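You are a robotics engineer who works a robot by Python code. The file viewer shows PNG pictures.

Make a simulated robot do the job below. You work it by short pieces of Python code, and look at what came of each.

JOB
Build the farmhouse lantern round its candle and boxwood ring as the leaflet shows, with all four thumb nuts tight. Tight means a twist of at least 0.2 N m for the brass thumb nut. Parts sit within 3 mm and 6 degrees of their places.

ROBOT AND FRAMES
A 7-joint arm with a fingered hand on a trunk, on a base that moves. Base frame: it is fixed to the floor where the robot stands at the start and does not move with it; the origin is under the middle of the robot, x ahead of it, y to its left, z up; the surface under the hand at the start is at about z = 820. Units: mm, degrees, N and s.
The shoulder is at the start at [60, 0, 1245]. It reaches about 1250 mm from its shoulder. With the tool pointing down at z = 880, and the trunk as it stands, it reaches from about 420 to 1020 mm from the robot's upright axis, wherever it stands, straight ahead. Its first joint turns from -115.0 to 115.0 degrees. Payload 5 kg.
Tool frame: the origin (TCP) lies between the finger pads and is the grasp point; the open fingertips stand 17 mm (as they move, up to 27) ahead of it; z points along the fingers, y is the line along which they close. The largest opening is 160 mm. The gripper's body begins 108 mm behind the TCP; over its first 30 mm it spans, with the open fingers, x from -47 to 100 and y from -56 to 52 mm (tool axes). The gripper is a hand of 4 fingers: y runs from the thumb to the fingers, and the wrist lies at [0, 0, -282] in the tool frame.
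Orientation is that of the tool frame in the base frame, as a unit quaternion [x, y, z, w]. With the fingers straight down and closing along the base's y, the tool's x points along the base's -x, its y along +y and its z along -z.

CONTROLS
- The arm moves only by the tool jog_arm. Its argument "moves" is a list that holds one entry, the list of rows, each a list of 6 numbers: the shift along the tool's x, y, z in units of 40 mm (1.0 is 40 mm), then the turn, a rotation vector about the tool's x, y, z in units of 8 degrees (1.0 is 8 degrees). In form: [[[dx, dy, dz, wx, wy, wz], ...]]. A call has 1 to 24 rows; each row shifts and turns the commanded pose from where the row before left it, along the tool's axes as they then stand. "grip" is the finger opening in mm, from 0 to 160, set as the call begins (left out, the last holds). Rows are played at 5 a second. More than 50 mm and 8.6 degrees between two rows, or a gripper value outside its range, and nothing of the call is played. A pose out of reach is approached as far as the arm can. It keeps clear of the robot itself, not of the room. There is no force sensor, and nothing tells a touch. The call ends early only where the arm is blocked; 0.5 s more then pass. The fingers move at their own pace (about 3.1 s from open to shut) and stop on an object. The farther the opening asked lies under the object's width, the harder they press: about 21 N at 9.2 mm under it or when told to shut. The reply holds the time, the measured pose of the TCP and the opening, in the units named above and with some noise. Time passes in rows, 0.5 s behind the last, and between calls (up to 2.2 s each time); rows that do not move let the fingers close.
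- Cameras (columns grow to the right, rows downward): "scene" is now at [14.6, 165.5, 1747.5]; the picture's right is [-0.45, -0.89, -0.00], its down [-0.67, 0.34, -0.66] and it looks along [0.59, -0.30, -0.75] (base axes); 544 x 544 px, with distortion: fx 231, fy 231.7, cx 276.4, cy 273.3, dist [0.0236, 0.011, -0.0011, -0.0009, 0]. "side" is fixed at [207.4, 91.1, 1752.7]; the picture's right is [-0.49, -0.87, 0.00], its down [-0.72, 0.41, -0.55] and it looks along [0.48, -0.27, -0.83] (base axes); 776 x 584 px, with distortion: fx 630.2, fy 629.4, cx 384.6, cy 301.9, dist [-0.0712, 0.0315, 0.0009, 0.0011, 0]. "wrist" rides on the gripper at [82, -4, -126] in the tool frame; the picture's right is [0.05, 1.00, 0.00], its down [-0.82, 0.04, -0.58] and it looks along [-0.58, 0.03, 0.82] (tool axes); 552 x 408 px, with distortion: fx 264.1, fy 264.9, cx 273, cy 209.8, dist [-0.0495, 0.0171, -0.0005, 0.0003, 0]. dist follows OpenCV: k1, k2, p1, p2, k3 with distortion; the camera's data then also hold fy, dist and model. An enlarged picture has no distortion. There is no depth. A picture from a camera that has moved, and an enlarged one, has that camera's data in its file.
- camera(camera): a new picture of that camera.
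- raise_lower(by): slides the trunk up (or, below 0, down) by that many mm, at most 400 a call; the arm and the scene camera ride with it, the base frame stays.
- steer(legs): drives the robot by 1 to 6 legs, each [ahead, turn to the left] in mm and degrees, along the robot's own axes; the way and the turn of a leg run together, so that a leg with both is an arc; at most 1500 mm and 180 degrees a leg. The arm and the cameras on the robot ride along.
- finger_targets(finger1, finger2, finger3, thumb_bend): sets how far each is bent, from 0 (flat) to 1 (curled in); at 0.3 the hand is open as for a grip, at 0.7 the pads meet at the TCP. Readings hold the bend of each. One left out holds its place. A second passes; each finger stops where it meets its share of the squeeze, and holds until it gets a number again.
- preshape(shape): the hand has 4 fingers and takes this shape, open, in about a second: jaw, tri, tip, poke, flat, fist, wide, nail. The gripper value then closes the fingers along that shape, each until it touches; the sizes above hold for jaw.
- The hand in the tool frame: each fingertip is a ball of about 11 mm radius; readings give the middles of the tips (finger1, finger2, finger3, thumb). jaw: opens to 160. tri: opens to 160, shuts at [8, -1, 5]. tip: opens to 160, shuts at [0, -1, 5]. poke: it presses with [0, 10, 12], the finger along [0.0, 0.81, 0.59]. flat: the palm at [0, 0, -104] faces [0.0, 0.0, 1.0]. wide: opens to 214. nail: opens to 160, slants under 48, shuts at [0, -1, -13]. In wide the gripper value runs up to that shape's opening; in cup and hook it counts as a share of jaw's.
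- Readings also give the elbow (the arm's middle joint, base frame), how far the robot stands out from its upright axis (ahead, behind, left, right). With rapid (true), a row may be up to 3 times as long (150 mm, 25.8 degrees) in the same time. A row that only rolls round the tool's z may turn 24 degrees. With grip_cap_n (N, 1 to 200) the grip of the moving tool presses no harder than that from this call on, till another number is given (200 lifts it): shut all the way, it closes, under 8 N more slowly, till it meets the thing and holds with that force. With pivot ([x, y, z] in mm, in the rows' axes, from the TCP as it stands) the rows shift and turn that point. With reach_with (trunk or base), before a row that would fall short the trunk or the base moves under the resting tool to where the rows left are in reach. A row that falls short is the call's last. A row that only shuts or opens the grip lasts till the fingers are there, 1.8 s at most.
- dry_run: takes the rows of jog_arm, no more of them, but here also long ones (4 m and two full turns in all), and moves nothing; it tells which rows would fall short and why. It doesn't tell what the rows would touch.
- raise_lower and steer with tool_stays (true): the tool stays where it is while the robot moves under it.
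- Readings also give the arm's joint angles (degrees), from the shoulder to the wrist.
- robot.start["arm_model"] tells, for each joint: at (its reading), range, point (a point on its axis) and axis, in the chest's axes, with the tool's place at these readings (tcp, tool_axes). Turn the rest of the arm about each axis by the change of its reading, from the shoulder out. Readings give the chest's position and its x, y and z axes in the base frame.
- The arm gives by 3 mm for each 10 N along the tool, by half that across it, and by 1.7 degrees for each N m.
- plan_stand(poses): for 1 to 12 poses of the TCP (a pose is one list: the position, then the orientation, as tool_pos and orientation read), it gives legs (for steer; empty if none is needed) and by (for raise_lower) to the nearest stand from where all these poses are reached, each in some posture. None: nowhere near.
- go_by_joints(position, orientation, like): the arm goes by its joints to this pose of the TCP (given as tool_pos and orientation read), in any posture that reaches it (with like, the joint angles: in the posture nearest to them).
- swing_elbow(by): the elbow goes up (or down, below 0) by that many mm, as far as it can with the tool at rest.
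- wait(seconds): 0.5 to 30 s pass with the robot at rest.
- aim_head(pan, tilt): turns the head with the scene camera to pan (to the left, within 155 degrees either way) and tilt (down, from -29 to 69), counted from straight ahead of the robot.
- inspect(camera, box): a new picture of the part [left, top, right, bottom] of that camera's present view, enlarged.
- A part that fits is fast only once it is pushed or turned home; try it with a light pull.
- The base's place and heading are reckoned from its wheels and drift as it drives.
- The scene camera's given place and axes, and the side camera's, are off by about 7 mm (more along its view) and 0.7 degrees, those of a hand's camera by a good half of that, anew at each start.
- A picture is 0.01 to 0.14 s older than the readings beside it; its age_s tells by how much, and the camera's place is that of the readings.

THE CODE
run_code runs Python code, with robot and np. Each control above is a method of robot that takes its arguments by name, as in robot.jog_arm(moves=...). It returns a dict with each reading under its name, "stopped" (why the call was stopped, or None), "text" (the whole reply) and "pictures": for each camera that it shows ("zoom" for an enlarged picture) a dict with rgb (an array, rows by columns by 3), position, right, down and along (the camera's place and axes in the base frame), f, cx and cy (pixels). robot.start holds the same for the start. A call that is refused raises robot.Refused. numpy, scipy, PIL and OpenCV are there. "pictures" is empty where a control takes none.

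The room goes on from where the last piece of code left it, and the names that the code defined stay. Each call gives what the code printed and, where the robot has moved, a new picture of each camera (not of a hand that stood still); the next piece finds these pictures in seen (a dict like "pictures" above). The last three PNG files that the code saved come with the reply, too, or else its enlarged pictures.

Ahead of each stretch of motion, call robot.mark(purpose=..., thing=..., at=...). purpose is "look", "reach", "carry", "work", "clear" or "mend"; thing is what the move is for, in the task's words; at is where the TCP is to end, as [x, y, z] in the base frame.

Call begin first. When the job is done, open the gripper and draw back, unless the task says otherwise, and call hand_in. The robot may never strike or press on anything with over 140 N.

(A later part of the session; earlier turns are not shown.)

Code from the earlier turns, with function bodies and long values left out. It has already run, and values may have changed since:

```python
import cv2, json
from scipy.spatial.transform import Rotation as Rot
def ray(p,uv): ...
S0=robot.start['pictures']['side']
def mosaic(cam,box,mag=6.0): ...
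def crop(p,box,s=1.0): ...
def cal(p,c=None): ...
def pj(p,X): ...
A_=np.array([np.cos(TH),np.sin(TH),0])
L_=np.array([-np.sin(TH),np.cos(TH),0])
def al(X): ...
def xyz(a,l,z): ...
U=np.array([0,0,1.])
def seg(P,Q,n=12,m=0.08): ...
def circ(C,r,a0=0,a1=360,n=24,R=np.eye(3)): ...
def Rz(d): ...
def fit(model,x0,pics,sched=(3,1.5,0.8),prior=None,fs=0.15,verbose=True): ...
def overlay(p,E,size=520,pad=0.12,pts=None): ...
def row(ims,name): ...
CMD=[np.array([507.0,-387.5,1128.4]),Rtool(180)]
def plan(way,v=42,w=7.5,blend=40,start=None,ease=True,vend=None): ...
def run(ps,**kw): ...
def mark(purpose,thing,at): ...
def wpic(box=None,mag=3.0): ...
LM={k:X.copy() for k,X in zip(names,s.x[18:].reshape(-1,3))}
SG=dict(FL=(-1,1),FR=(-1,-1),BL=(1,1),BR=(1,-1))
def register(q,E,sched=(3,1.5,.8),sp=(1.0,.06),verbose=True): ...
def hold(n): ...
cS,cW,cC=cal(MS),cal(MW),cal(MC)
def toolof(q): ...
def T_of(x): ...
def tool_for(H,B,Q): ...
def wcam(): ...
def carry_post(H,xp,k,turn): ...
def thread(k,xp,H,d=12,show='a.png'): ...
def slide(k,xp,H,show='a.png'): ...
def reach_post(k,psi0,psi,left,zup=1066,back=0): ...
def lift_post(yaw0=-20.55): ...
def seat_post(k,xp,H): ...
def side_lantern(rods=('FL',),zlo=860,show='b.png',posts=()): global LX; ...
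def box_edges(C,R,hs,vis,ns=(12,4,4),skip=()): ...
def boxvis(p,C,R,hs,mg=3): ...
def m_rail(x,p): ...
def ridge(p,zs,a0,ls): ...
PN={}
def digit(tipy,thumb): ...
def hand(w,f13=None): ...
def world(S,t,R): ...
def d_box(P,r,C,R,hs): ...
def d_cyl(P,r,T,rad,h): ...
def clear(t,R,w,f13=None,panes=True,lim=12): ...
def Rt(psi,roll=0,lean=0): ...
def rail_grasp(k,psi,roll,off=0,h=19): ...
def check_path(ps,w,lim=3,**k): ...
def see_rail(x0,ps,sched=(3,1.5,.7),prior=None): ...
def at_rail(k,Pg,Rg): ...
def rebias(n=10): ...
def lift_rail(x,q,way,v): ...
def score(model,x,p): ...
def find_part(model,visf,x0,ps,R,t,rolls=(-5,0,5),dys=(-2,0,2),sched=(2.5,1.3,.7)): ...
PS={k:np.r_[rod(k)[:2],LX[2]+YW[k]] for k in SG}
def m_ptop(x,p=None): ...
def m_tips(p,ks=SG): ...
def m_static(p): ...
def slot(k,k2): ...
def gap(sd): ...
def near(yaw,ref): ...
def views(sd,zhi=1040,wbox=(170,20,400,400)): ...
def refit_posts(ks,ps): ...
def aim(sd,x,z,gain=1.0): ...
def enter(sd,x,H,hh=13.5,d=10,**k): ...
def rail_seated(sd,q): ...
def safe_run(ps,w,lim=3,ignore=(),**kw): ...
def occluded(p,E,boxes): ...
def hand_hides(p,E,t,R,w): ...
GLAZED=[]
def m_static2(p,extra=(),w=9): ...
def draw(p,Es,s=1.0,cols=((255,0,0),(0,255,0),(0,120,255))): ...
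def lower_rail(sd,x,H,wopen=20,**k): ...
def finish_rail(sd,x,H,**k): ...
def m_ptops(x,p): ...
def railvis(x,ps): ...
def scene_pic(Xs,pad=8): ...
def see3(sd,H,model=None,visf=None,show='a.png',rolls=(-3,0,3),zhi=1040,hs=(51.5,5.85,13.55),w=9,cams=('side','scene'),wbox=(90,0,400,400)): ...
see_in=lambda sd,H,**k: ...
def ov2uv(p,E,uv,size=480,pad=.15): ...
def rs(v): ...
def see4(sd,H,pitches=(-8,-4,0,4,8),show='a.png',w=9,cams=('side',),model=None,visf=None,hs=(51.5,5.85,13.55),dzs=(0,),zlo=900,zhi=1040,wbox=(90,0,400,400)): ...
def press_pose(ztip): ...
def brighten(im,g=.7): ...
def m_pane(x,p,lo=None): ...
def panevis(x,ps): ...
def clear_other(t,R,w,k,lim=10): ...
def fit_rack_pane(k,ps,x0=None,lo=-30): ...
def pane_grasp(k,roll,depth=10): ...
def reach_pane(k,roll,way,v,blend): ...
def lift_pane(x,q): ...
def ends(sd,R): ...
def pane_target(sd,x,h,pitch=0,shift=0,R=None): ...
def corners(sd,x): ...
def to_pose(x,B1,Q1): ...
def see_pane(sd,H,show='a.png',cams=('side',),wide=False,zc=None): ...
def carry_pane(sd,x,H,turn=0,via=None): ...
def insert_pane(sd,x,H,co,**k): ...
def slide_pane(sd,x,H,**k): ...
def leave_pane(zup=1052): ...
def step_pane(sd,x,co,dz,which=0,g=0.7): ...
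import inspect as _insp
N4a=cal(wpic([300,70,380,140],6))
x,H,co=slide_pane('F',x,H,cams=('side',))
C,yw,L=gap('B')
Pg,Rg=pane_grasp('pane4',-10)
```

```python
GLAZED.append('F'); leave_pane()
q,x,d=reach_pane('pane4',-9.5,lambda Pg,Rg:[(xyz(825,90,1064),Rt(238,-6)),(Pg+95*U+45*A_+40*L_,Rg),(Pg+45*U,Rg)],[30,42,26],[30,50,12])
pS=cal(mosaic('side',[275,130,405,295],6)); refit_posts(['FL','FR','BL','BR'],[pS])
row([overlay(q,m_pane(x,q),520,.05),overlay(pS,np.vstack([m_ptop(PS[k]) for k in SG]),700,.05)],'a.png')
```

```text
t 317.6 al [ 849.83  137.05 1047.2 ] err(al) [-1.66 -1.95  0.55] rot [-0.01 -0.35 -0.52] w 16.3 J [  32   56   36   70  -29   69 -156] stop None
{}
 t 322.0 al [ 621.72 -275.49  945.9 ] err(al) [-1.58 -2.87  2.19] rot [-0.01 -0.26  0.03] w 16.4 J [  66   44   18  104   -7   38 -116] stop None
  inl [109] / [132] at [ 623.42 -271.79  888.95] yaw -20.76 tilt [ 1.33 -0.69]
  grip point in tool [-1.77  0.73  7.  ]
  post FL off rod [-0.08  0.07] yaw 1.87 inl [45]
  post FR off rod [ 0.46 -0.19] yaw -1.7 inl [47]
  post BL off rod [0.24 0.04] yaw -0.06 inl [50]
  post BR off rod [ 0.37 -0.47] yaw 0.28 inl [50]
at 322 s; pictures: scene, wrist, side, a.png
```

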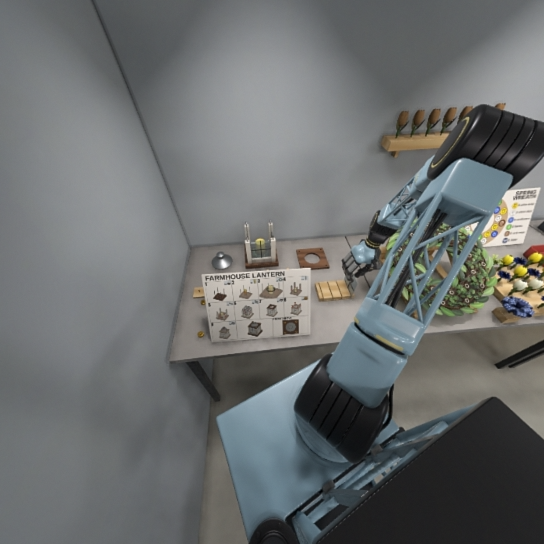

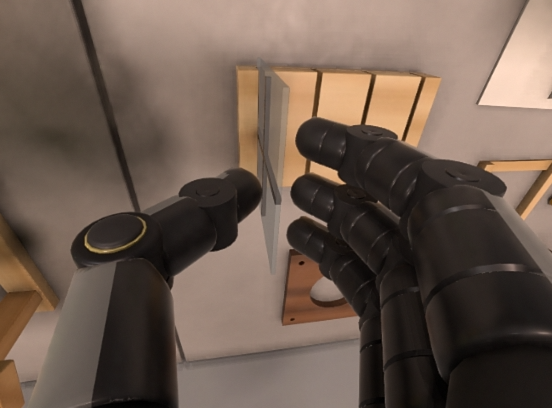

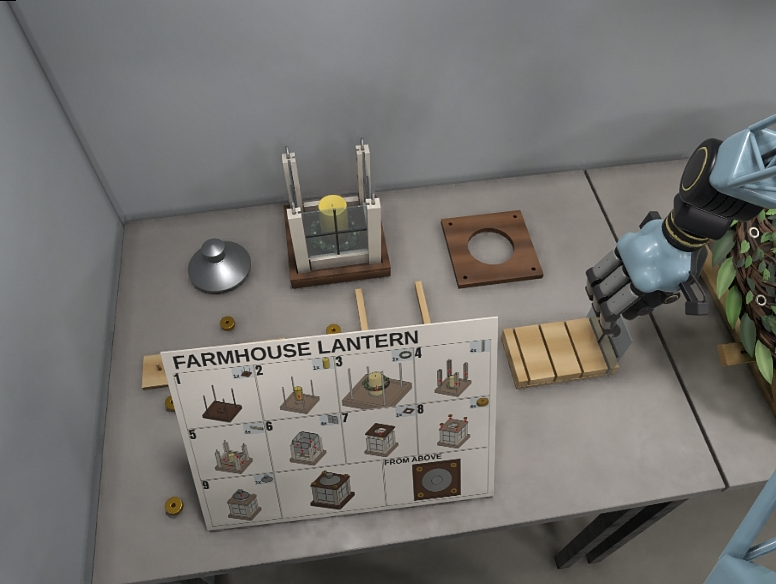

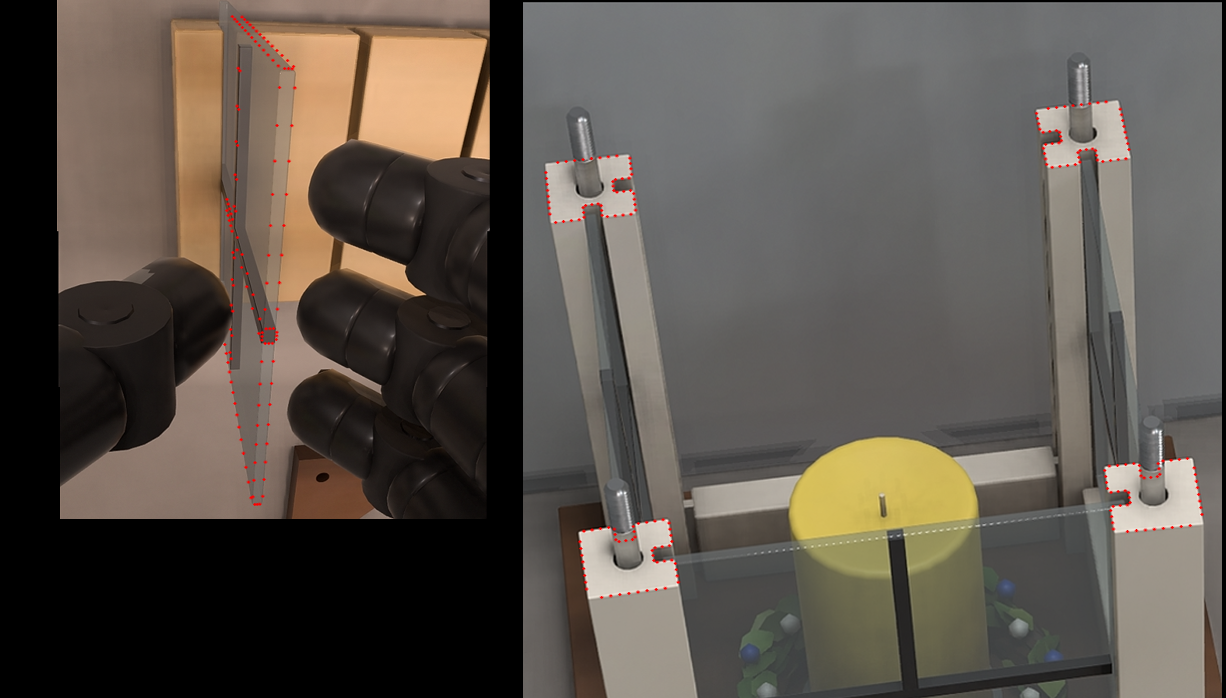

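```python
SP1=cal(mosaic('side',[435,200,550,295],6)); SC1=cal(mosaic('side',[180,230,260,300],6))
mark('carry','pane',np.r_[gap('B')[0][:2],990])
q,x,H=lift_pane(x,q); PN.pop('pane4')
row([overlay(q,m_pane(x,q),520,.05),SP1['rgb'],SC1['rgb']],'a.png')
turn=-90
Rf=Rz(turn)@CMD[1]; xf=x.copy(); xf[3]+=turn; B1,Q1=pane_target('B',xf,6,1.5,R=Rf); B0=x[:3]; Bt=B1+27*U
t1,R1=tool_for(H,B1,Q1); print(al(t1),'tool z',al(R1[:,2]),clear(t1-125*U,R1,0,lim=15),clear(t1-125*U,R1,12,lim=15))
```

```text
t 323.6 al [ 621.82 -275.46  945.9 ] err(al) [-1.49 -2.83  2.19] rot [-0.01 -0.26  0.03] w 1.1 J [  66   44   18  104   -7   38 -116] stop None
   tips [[30.5, 8.8, 5.4], [0.0, 9.5, 5.5], [-30.4, 8.9, 6.7], [0.4, -12.2, 2.9]] bend [0.71, 0.71, 0.71, 0.69]
 t 324.1 al [ 621.82 -275.46  945.9 ] err(al) [-1.49 -2.83  2.19] rot [-0.01 -0.26  0.03] w 1.4 J [  66   44   18  104   -7   38 -116] stop None
   tips [[30.5, 8.8, 5.4], [0.0, 9.5, 5.5], [-30.4, 8.9, 6.7], [0.4, -12.2, 2.9]] bend [0.71, 0.71, 0.71, 0.69]
 t 326.5 al [ 644.04 -271.96 1143.7 ] err(al) [-4.26  0.66  1.99] rot [-0.14 -0.17  0.04] w 1.4 J [  67   31   22   97   -3   58 -115] stop None
[[30.5, 8.8, 5.4], [0.0, 9.5, 5.5], [-30.4, 8.9, 6.7], [0.4, -12.2, 2.9]]
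  inl [95] / [150] at [ 646.13 -271.53 1088.87] yaw -20.5 tilt [1.79 0.15]
  in hand [-1.89 -6.82 54.34]
[ 977.06  146.7  1117.54] tool z [ 0.13 -0.03 -0.99] {'backwall': 9.2, 'postBL': 7.2} {'backwall': 5.2, 'postBL': 8.3}
at 326 s; pictures: scene, wrist, side
```

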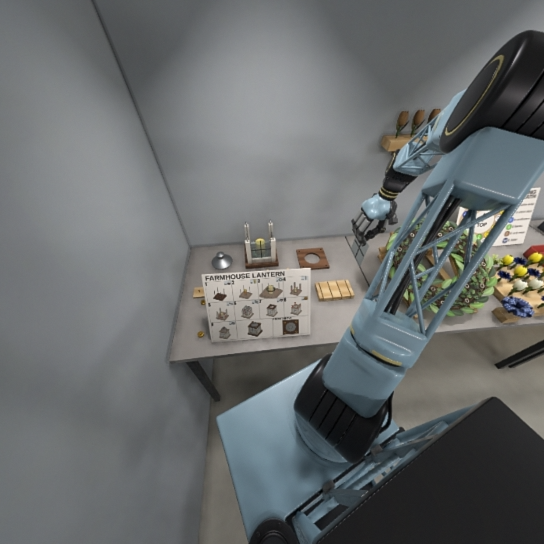

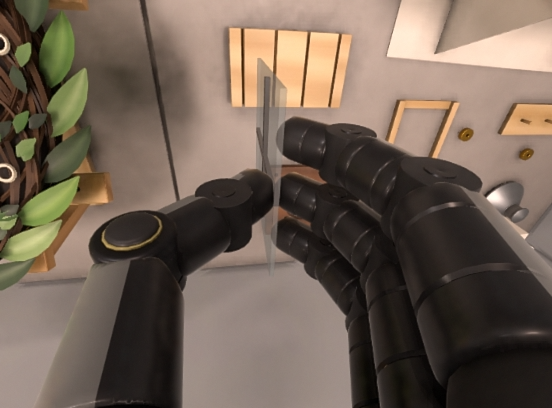

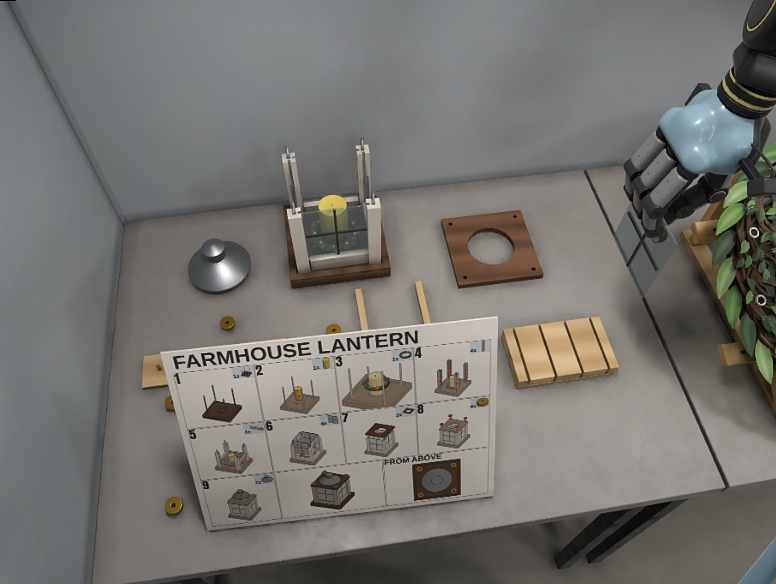

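```python
row([overlay(q,m_pane(x,q),520,.05)],'b.png')
carry_pane('B',x,H,turn=-90)
x,H,co=see_pane('B',H,wide=True,cams=('side','scene'))
```

```text
clearances {}
 t 330.8 al [ 976.1   146.32 1118.2 ] err(al) [-0.97 -0.38  0.66] rot [-0.17 -0.23 -0.2 ] w 1.4 J [11 56 -4 51  0 66  8] stop None
 reg [-0.19  0.98 -0.14] [-0.02 -0.01  0.01] inl 269 / 307
 reg [-0.33 -0.01  0.62] [-0.    0.01 -0.  ] inl 228 / 372
  tool-cmd [-2.22  1.45  1.59] inl [109, 50, 69] tilt [ 0.14 -1.54] slip [ 0.1  -0.22 -0.25] 
  corners (gap,across,height) [0.64 1.66 7.32] [ 2.92  2.11 10.35]
at 331 s; pictures: scene, wrist, side, b.png, a.png
```

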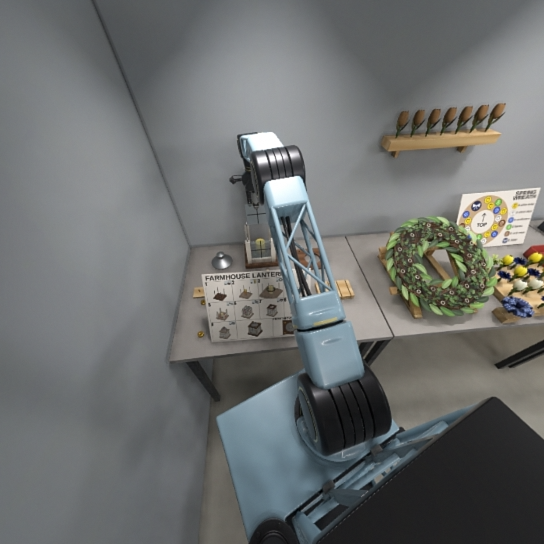

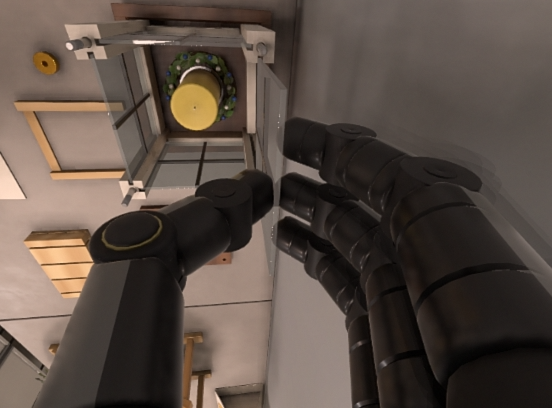

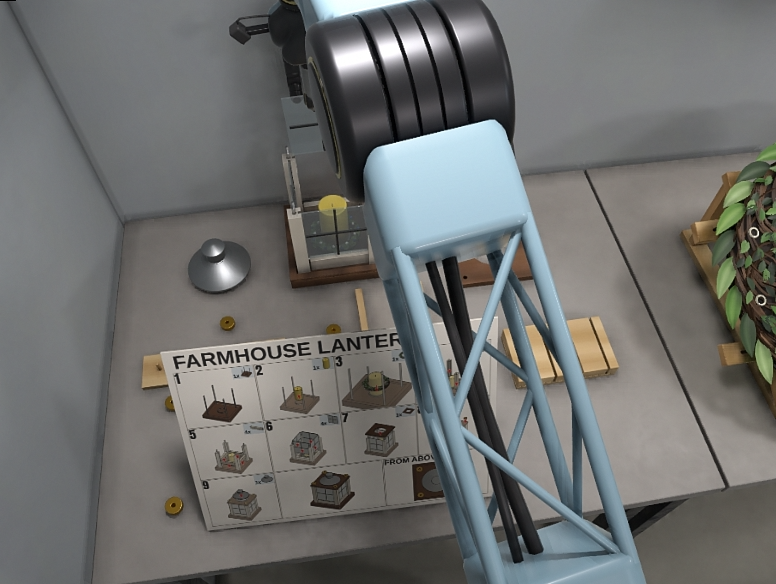

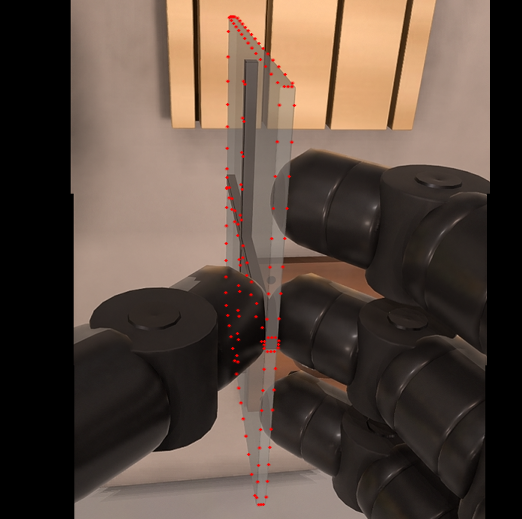

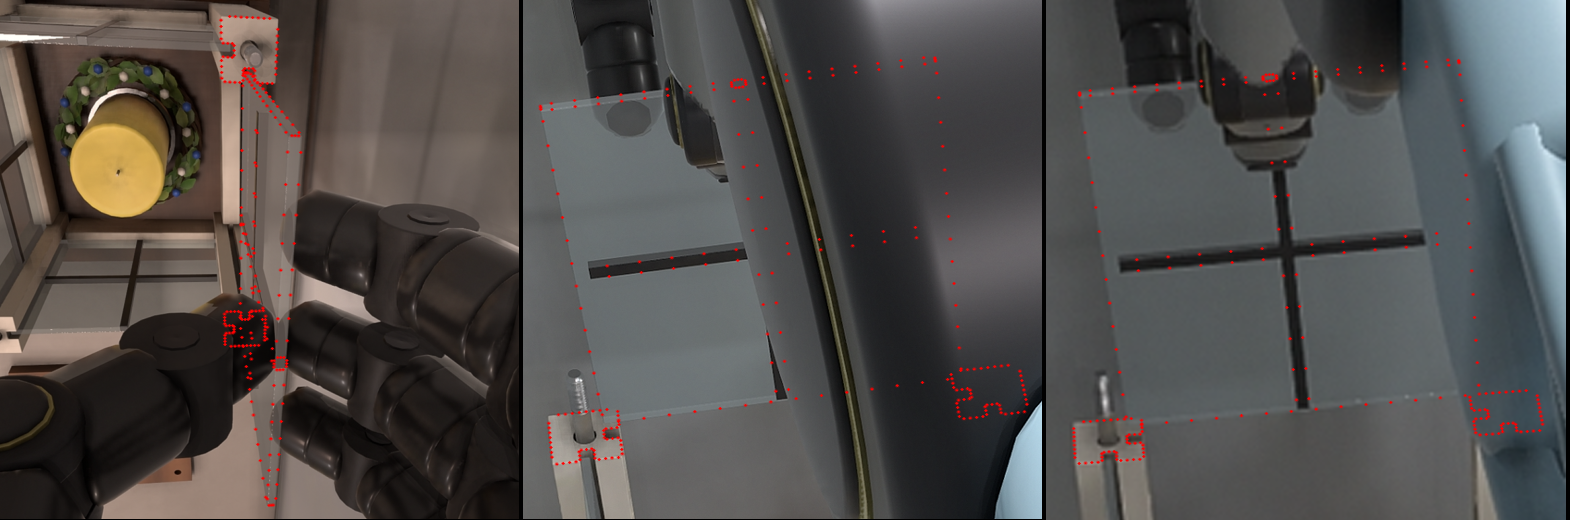

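```python
step_pane('B',x,co,co[0,2]-2.5,0); x,H,co=see_pane('B',H,'a.png',cams=('side','scene'))
if abs(co[0,1])<1.0 and min(co[:,0])>0.8: x,H,co=insert_pane('B',x,H,co,cams=('side','scene'))
```

```text
t 331.6 al [ 975.43  144.99 1113.6 ] err(al) [-2.97 -0.93  0.88] rot [-0.26 -0.17 -0.39] w 1.4 J [11 56 -4 51  0 66  8] stop None
 reg [-1.22  0.63  0.41] [ 0.04 -0.13  0.05] inl 273 / 302
 reg [-0.41  0.17  0.74] [-0.01 -0.    0.  ] inl 216 / 362
  tool-cmd [-2.64  1.2   1.12] inl [112, 46, 76] tilt [ 0.24 -1.53] slip [-0.08 -0.01  0.05] 
  corners (gap,across,height) [1.68 0.59 2.09] [1.88 1.   5.11]
 t 332.4 al [ 976.78  143.69 1108.8 ] err(al) [-2.18 -2.17  0.37] rot [-0.14 -0.13  0.02] w 1.4 J [11 56 -4 51  0 65  7] stop None
 reg [0.15 0.3  0.21] [-0.02 -0.01  0.05] inl 272 / 297
 reg [-0.33 -0.16  0.59] [-0.01 -0.   -0.  ] inl 228 / 375
  tool-cmd [-2.81  0.36  1.2 ] inl [105, 48, 68] tilt [ 0.26 -1.5 ] slip [-0.01 -0.02  0.1 ] 
  corners (gap,across,height) [ 2.55  0.64 -1.99] [1.   0.08 0.97]
 t 333.2 al [ 978.    145.55 1105.9 ] err(al) [-1.2  -0.85  2.44] rot [-0.11 -0.29  0.25] w 1.4 J [11 57 -4 51  0 65  7] stop None
 reg [ 0.29  0.92 -0.17] [ 0.1  -0.07  0.03] inl 275 / 297
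 reg [0.08 0.01 0.29] [-0.01  0.01  0.  ] inl 222 / 364
  tool-cmd [-2.31  0.14  2.6 ] inl [108, 52, 63] tilt [ 0.26 -1.48] slip [ 0.05  0.04 -0.23] 
  corners (gap,across,height) [ 2.19 -0.14 -5.76] [ 1.36 -0.7  -2.85]
at 333 s; pictures: scene, wrist, side, a.png
```

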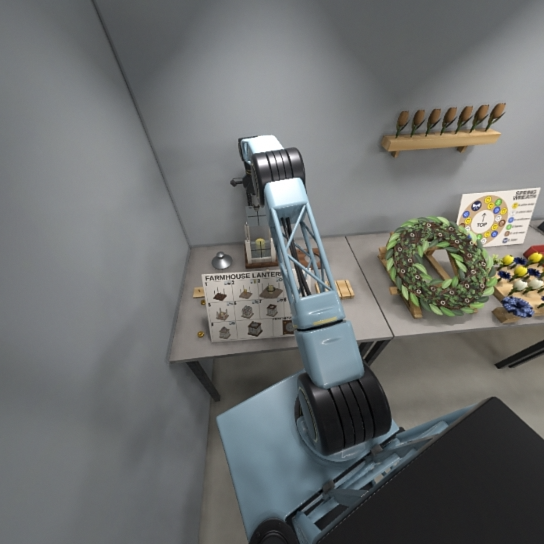

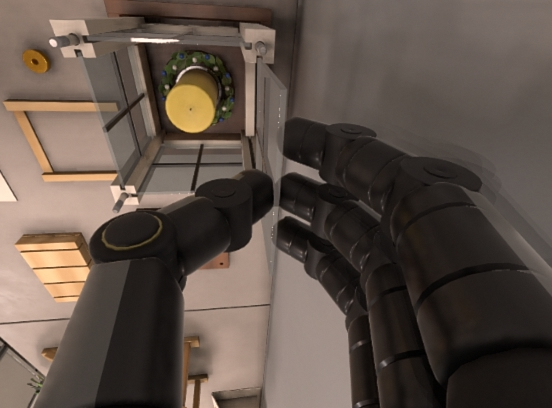

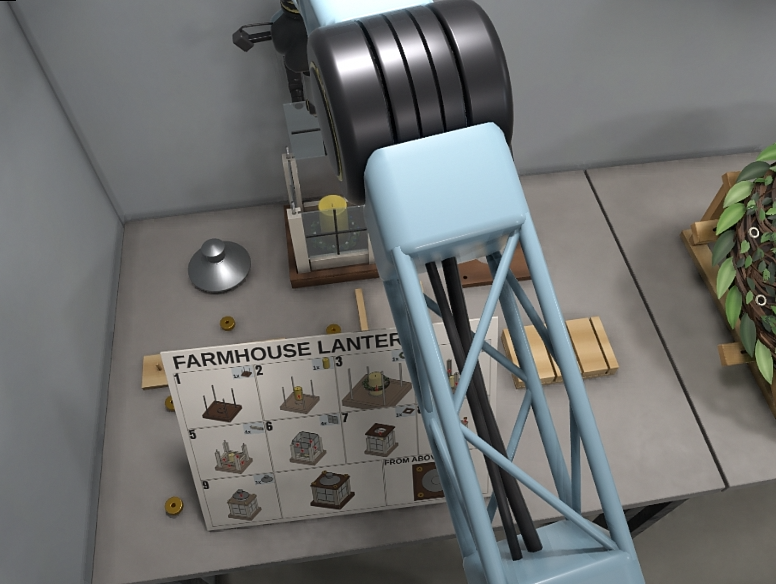

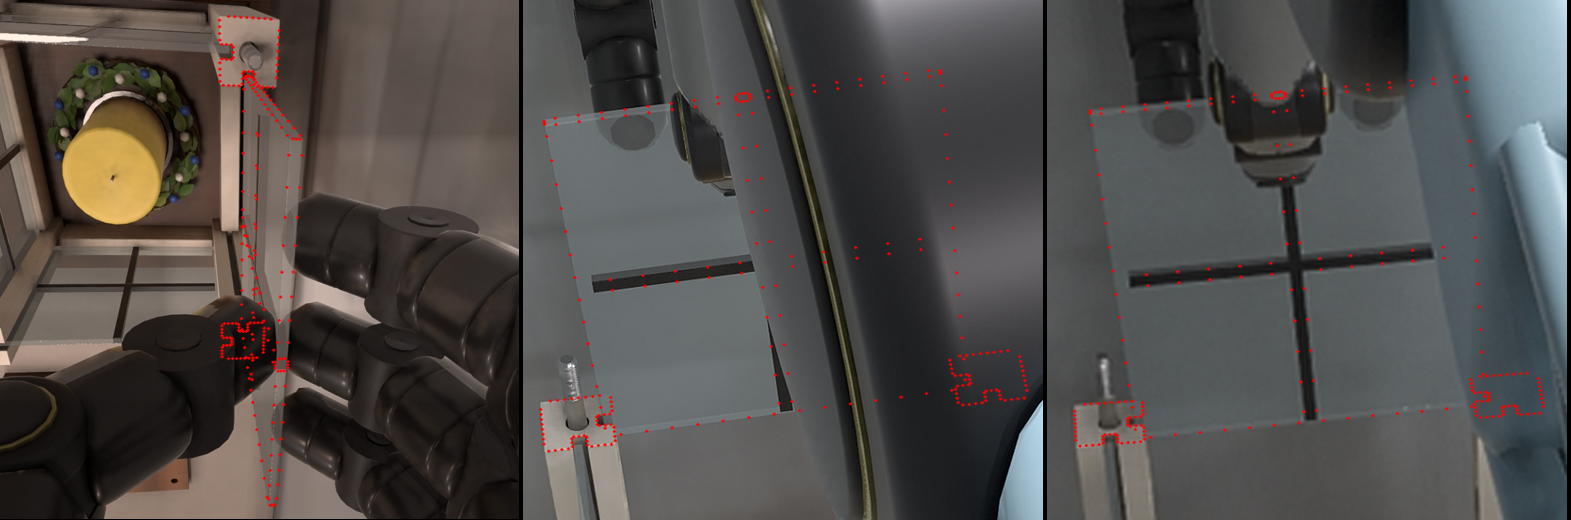

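```python
x,H,co=slide_pane('B',x,H,cams=('scene',))
t,R=CMD; print(clear(t,R,0,lim=15),clear(t,R,12,lim=15))
```

```text
t 336.5 al [978.46 141.55 988.4 ] err(al) [-0.87 -2.36  2.45] rot [-0.08 -0.04 -0.11] w 1.4 J [12 63 -3 54  1 56  7] stop None
[[30.5, 8.8, 5.4], [0.0, 9.5, 5.5], [-30.4, 8.9, 6.7], [0.4, -12.2, 2.9]]
 reg [0.31 1.25 0.35] [0.07 0.01 0.04] inl 200 / 218
 reg [-0.21 -0.18  0.4 ] [0. 0. 0.] inl 218 / 391
  tool-cmd [-2.56  0.77  3.03] inl [92, 46] tilt [-0.03  0.06] slip [0.22 0.06 0.25] 
  corners (gap,across,height) [   0.91    0.09 -121.18] [   2.61    0.52 -121.3 ]
{'backwall': 6.8, 'postBL': 10.1, 'postBR': 14.2} {'backwall': 2.8, 'postBL': 11.8}
at 336 s; pictures: scene, wrist, side, a.png
```

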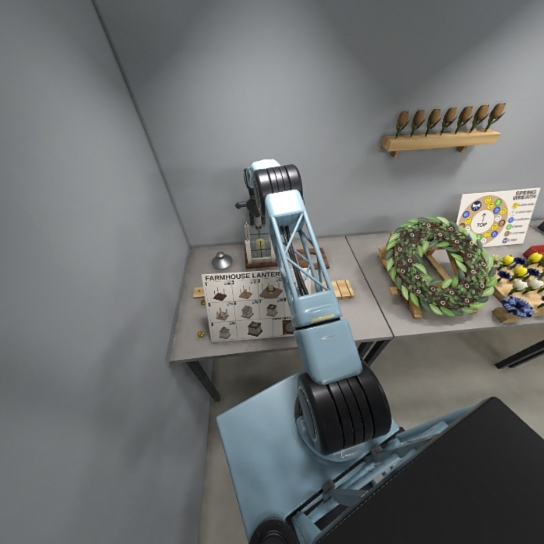

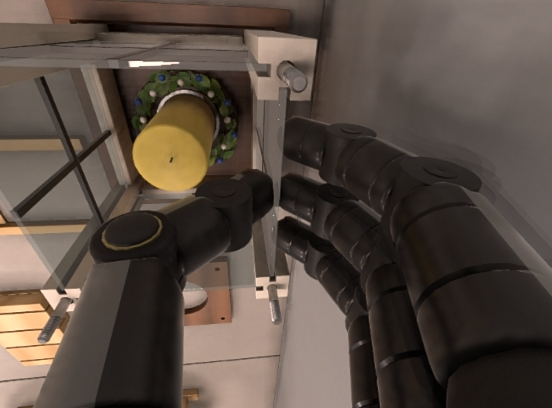

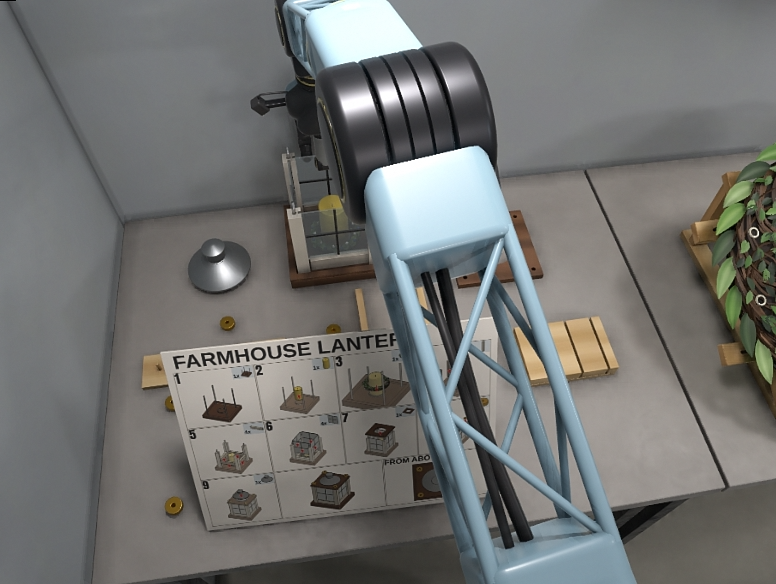

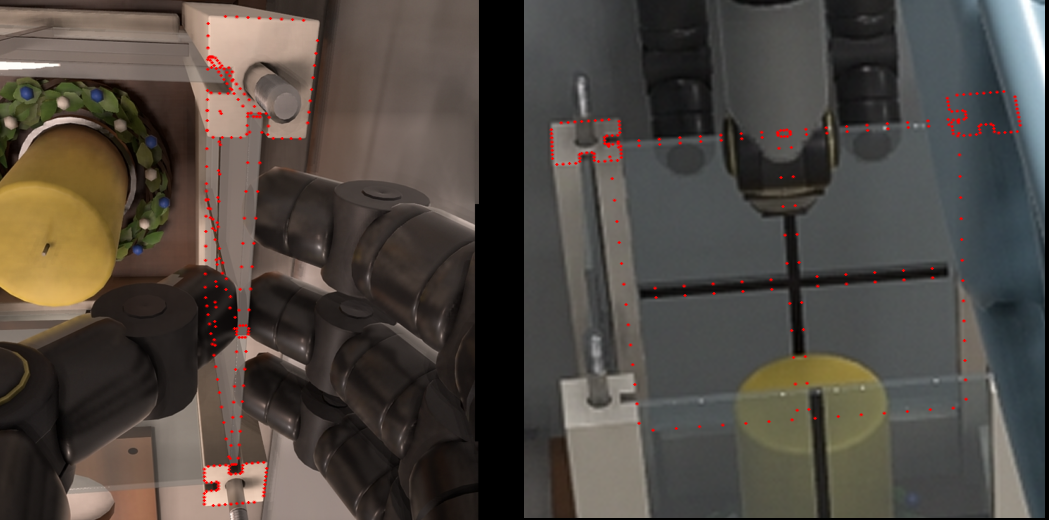

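```python
PL=dict(h=76.,th=10.,R=40.,r=3.8,s=64.)
def m_plate(x,p,D=None):
    # x: centre of the TOP face, yaw, tilt
    D=D or PL; B,Q=T_of(x); h=D['h']; c=[(-h,h),(-h,-h),(h,-h),(h,h)]; v=Q.T@(p['position']-B); E=[]
    W=lambda a,b,z=0: B+Q@[a,b,z]
    for i in range(4): E.append(seg(W(*c[i]),W(*c[(i+1)%4]),16))
    E.append(circ(B,D['R'],n=32,R=Q))
    for a in(-1,1):
        for b in(-1,1): E.append(circ(W(a*D['s'],b*D['s']),D['r'],n=10,R=Q))
    return np.vstack(E)
def m_plate_full(y,p):
    D=dict(h=y[4],th=y[5],R=y[6],r=y[7],s=64.); x=np.r_[y[:4],0,0]; B,Q=T_of(x); h=D['h']; c=[(-h,h),(-h,-h),(h,-h),(h,h)]
    E=[m_plate(x,p,D)]; v=Q.T@(p['position']-B); vis=[v[0]<-120,v[1]<-120,v[0]>120,v[1]>120]
    for i in range(4):
        if vis[i]: E.append(seg(B+Q@np.r_[c[i],-y[5]],B+Q@np.r_[c[(i+1)%4],-y[5]],16))
    az=np.degrees(np.arctan2(-v[1],-v[0])); E.append(circ(B-y[5]*U,y[6],az-55,az+55,n=12,R=Q))
    return np.vstack(E)
C0=np.mean([LM['hole'+k] for k in SG],0); print(al(C0))
y0=np.r_[C0,-20.7,76,10,40,3.8]
y=fit(m_plate_full,y0,[SP1],sched=(3,1.5,.8,.5)); print(al(y[:3]),y[3:])
ims=[overlay(SP1,m_plate_full(y,SP1),700,.05)]
for nm in ['cW','W1','W2','W3','W4','W5','W6','W7','W8','W9','W10','W11','W12','W13','W14','W15']:
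    p=cal(globals()[nm]); u=pj(p,m_plate(np.r_[y[:4],0,0],p)[:,:3]); Hh,Ww=p['rgb'].shape[:2]
    print(nm,p['rgb'].shape,((u[:,0]>0)&(u[:,0]<Ww)&(u[:,1]>0)&(u[:,1]<Hh)).sum(),score(lambda x,p:m_plate(x,p),np.r_[y[:4],0,0],p),al(p['position']).round())
row(ims+[cv2.resize(SC1['rgb'],None,fx=1.2,fy=1.2)],'a.png')
```

```text
[ 861.06 -145.07  833.09]
  side found 161 / 180 inl 127 med 0.06
[ 860.97 -145.05  833.21] [-20.67  78.98   9.5   41.88   3.83]
cW (2413, 3268, 3) 136 15 [ 545. -211. 1248.]
W1 (944, 2177, 3) 0 0 [ 588.  395. 1254.]
W2 (483, 601, 3) 0 0 [ 590.  404. 1011.]
W3 (463, 601, 3) 0 0 [ 590.  404. 1011.]
W4 (1311, 2965, 3) 70 6 [ 828.  136. 1226.]
W5 (412, 755, 3) 0 0 [ 593.  406. 1001.]
W6 (906, 913, 3) 0 0 [ 828.  134. 1043.]
W7 (1362, 1179, 3) 39 3 [ 385. -263.  966.]
W8 (1217, 1647, 3) 74 5 [ 384. -262.  984.]
W9 (987, 1317, 3) 136 11 [ 685.  433. 1078.]
W10 (907, 823, 3) 136 10 [ 684.  430. 1261.]
W11 (993, 2180, 3) 0 0 [ 785.  282. 1075.]
W12 (525, 1396, 3) 0 0 [ 695.  363. 1074.]
W13 (796, 2180, 3) 0 0 [ 696.  301. 1074.]
W14 (604, 1243, 3) 0 0 [ 863.  108. 1271.]
W15 (696, 893, 3) 0 0 [ 866.  108. 1087.]
at 336 s; pictures: a.png
```

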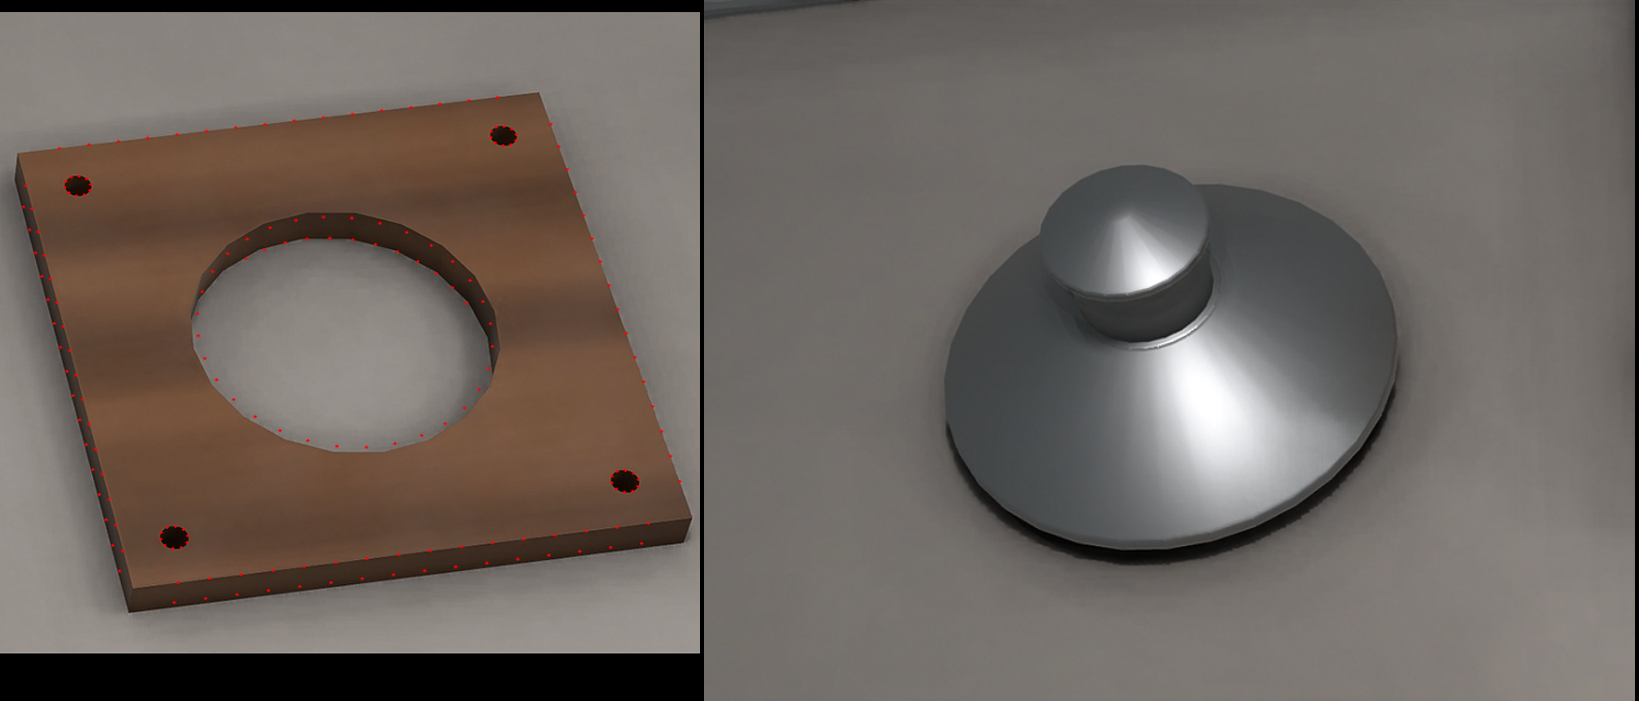

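```python
y0=np.r_[y[:4],79,12,43.7,3.8]
y=fit(m_plate_full,y0,[SP1],sched=(1.5,.8,.5)); print(al(y[:3]),y[3:]); PLy=y.copy()
ims=[overlay(SP1,m_plate_full(y,SP1),600,.05)]
c=cS; u=np.array([[255,395],[495,520]])
print(cS['rgb'].shape)
P0=cal(dict(S0,cam='side'))
def sub(p,box,m):
    pts=np.array([P0['position']+ray(P0,*b)[1]*500 if isinstance(ray(P0,*b),tuple) else P0['position']+ray(P0,*b)*500 for b in (box[:2],box[2:])])
    u=pj(cal(p),pts); return crop(cal(p),[u[0,0],u[0,1],u[1,0],u[1,1]],m)['rgb']
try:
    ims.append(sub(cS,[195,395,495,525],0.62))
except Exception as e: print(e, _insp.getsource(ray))
row(ims,'a.png')
```

```text
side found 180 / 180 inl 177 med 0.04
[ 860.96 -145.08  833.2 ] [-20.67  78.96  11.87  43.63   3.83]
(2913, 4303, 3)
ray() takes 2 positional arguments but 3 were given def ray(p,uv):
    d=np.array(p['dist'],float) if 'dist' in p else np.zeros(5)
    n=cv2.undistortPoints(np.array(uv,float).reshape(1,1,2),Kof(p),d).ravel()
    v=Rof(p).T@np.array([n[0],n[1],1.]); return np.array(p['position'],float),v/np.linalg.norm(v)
at 336 s; pictures: a.png
```

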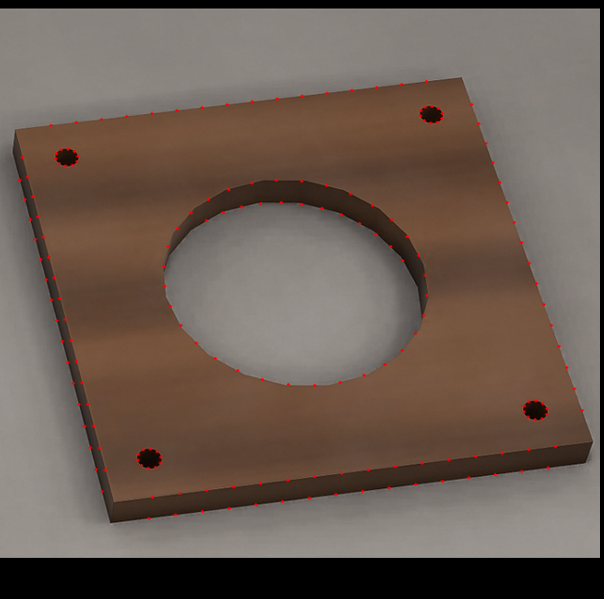

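```python
PL.update(h=78.97,th=11.9,R=43.65,r=3.83)
def sub(p,box,m):
    pts=np.array([ray(P0,b)[0]+ray(P0,b)[1]*700 for b in (box[:2],box[2:])])
    u=pj(cal(p),pts); return crop(cal(p),[u[0,0],u[0,1],u[1,0],u[1,1]],m)['rgb']
row([sub(cS,[335,400,495,515],1.3)],'a.png'); row([sub(cS,[195,455,385,530],1.2)],'b.png')
```

```text
at 336 s; pictures: a.png, b.png
```

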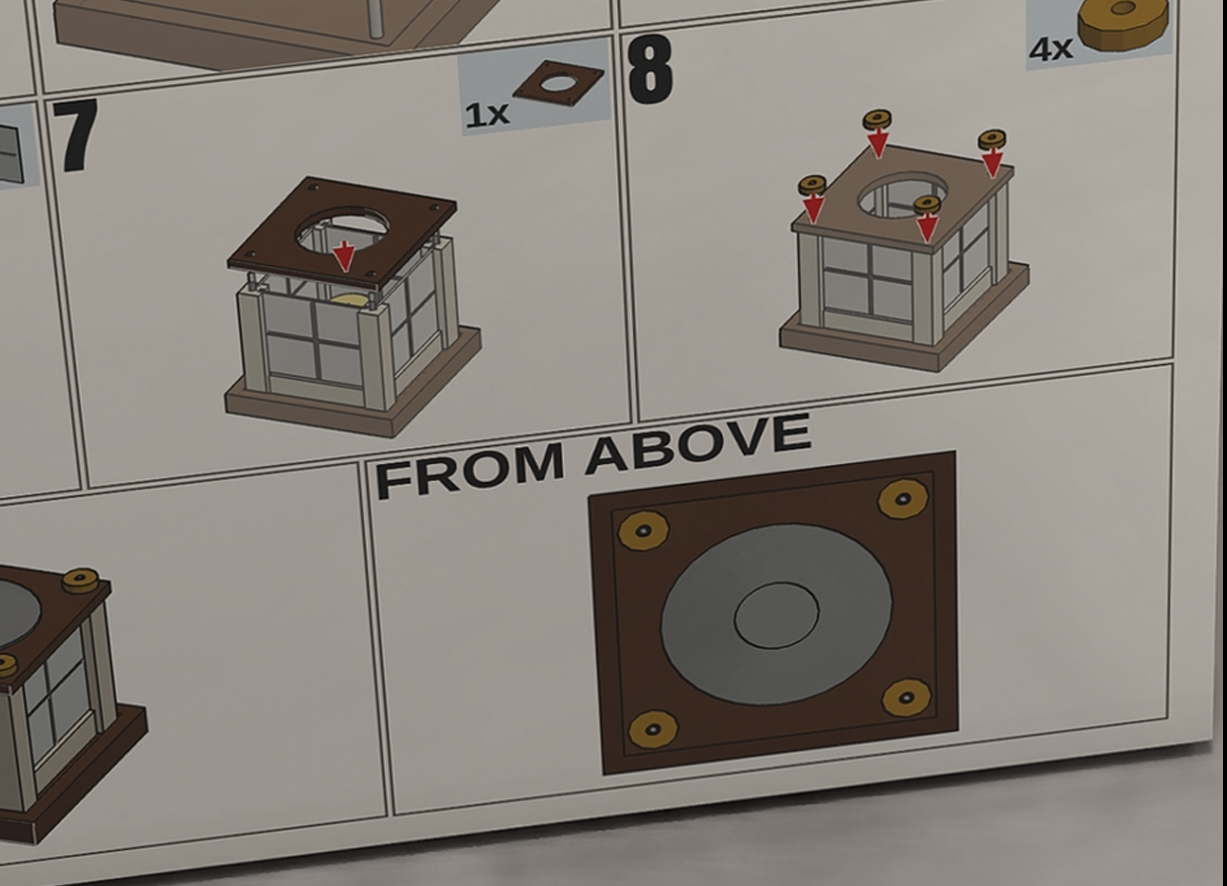

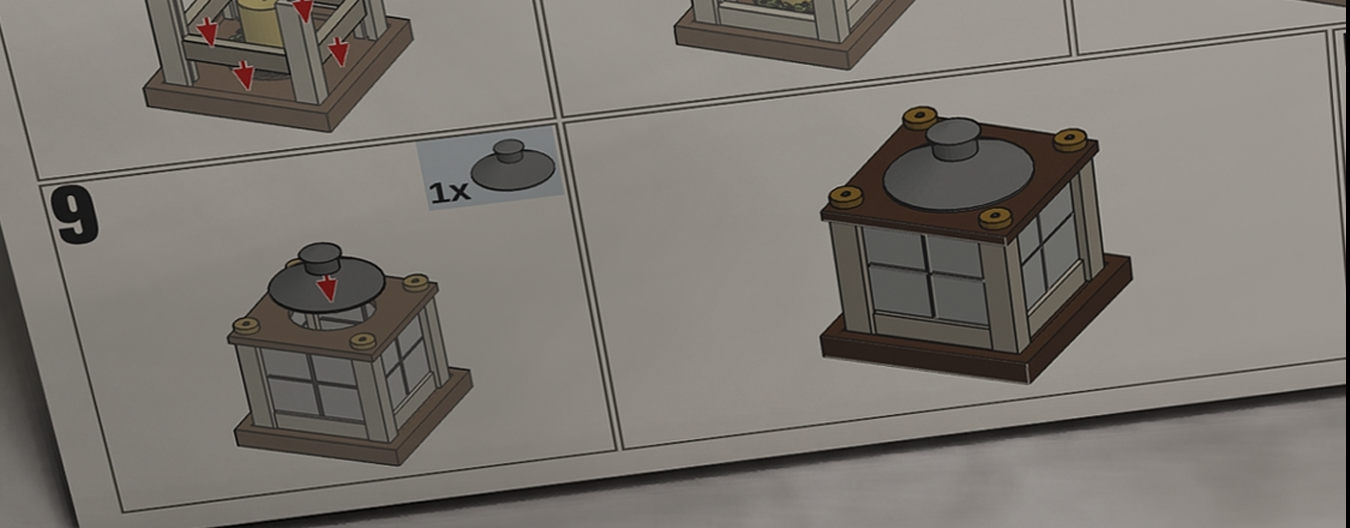

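```python
GLAZED.append('B')
XP=np.r_[PLy[:4],0,0]
Rg=Rt(180+PLy[3],-0.6); Pg=np.r_[PLy[:2],837.6]+1.0*Rg[:,1]*[1,1,0]
top=np.r_[CMD[0][:2],1046]-3*A_
ps1=hold(2)+plan([(np.r_[CMD[0][:2],1018],CMD[1]),(top,CMD[1])],v=[20,26],blend=6)[:-1]
print(check_path(ps1,12,8))
mark('clear','pane',top); run(ps1,grip=12); rebias(6)
ps=plan([(xyz(925,85,1068),Rt(85,-6)),(xyz(870,-95,1050),Rt(145,-1.5)),(Pg+62*U,Rg)],v=[32,40,30],w=8,blend=[30,60,0])
c={}
for i,(t,R) in enumerate(ps):
    for a,b in clear(t,R,min(160,12+11*(i+1)),lim=25).items(): c[a]=min(b,c.get(a,99))
print(len(ps),c); assert min(c.values(),default=99)>5
mark('reach','top plate',Pg); r=run(ps,grip=160); print(r['fingertips'])
```

```text
{'backwall': 2.8}
 t 339.0 al [ 975.24  142.13 1038.  ] err(al) [-1.92 -1.78 -0.25] rot [-0.08 -0.04 -0.11] w 11.7 J [12 60 -3 54  1 59  7] stop None
bias [-1.68 -1.41  1.09]
18 {'backwall': 7.6, 'rodBR': 19.4}
 t 343.1 al [ 859.68 -145.05  900.9 ] err(al) [-1.27 -0.98  1.3 ] rot [ 0.08  0.12 -0.2 ] w 159.4 J [ 42  61  17  73 -19  49 -91] stop None
[[30.3, 90.1, 6.8], [-0.3, 90.0, 6.2], [-30.3, 89.6, 6.1], [0.0, -93.0, 4.5]]
at 343 s; pictures: scene, wrist, side
```

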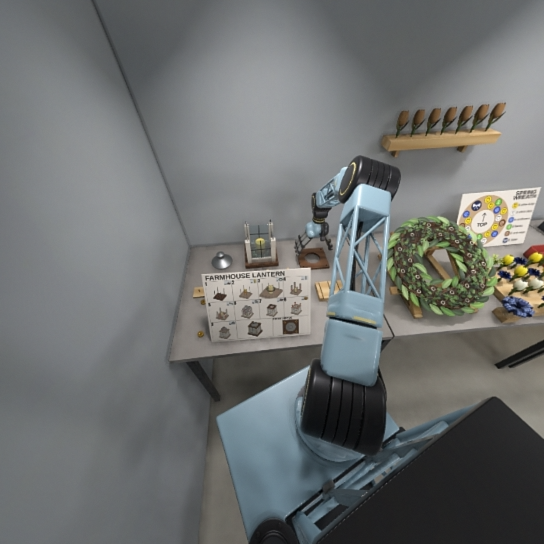

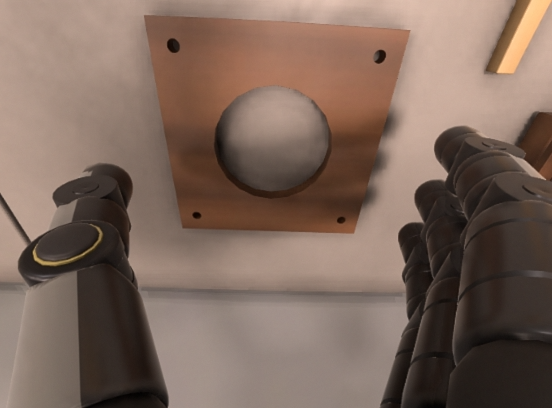

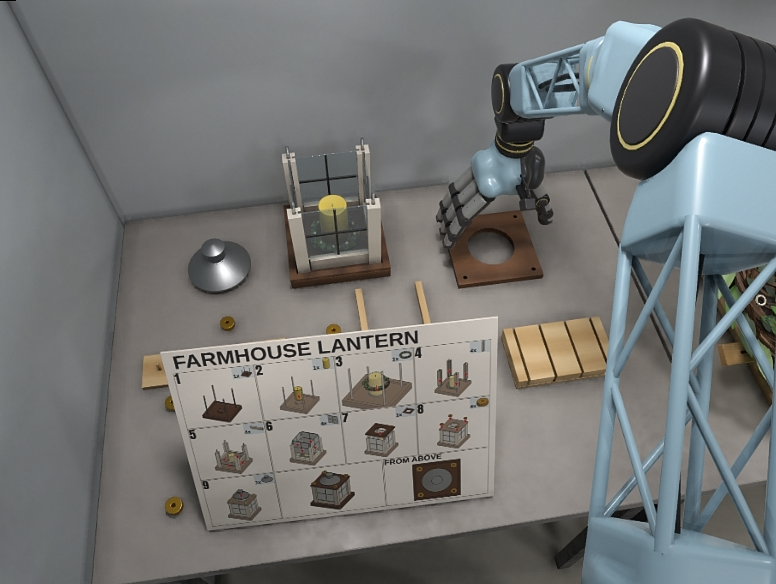

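```python
qP=cal(wpic([130,0,425,250],3)); EP=m_plate(XP,qP)
qP=register(qP,EP,sched=(4,2,1,.5),sp=(3,.3)); t,R=toolof(qP); print('tool true',al(t),'cmd',al(CMD[0]),'rot err',al(np.degrees(Rot.from_matrix(R@CMD[1].T).as_rotvec())))
pS=cal(mosaic('side',[275,130,405,295],6)); refit_posts(['FL','FR','BL','BR'],[pS]); SL4=pS
row([overlay(qP,EP,600,.05),overlay(pS,np.vstack([m_ptop(PS[k]) for k in SG]),800,.25)],'a.png')
```

```text
reg [ 0.52 -0.69 -0.66] [ 0.05  0.07 -0.  ] inl 134 / 136
tool true [ 860.54 -144.71  900.29] cmd [ 860.95 -144.08  899.6 ] rot err [-0.03  0.14 -0.05]
  post FL off rod [-0.07  0.07] yaw 1.88 inl [43]
  post FR off rod [ 0.46 -0.19] yaw -1.72 inl [46]
  post BL off rod [0.25 0.05] yaw -0.1 inl [50]
  post BR off rod [ 0.37 -0.47] yaw 0.28 inl [50]
at 343 s; pictures: a.png
```

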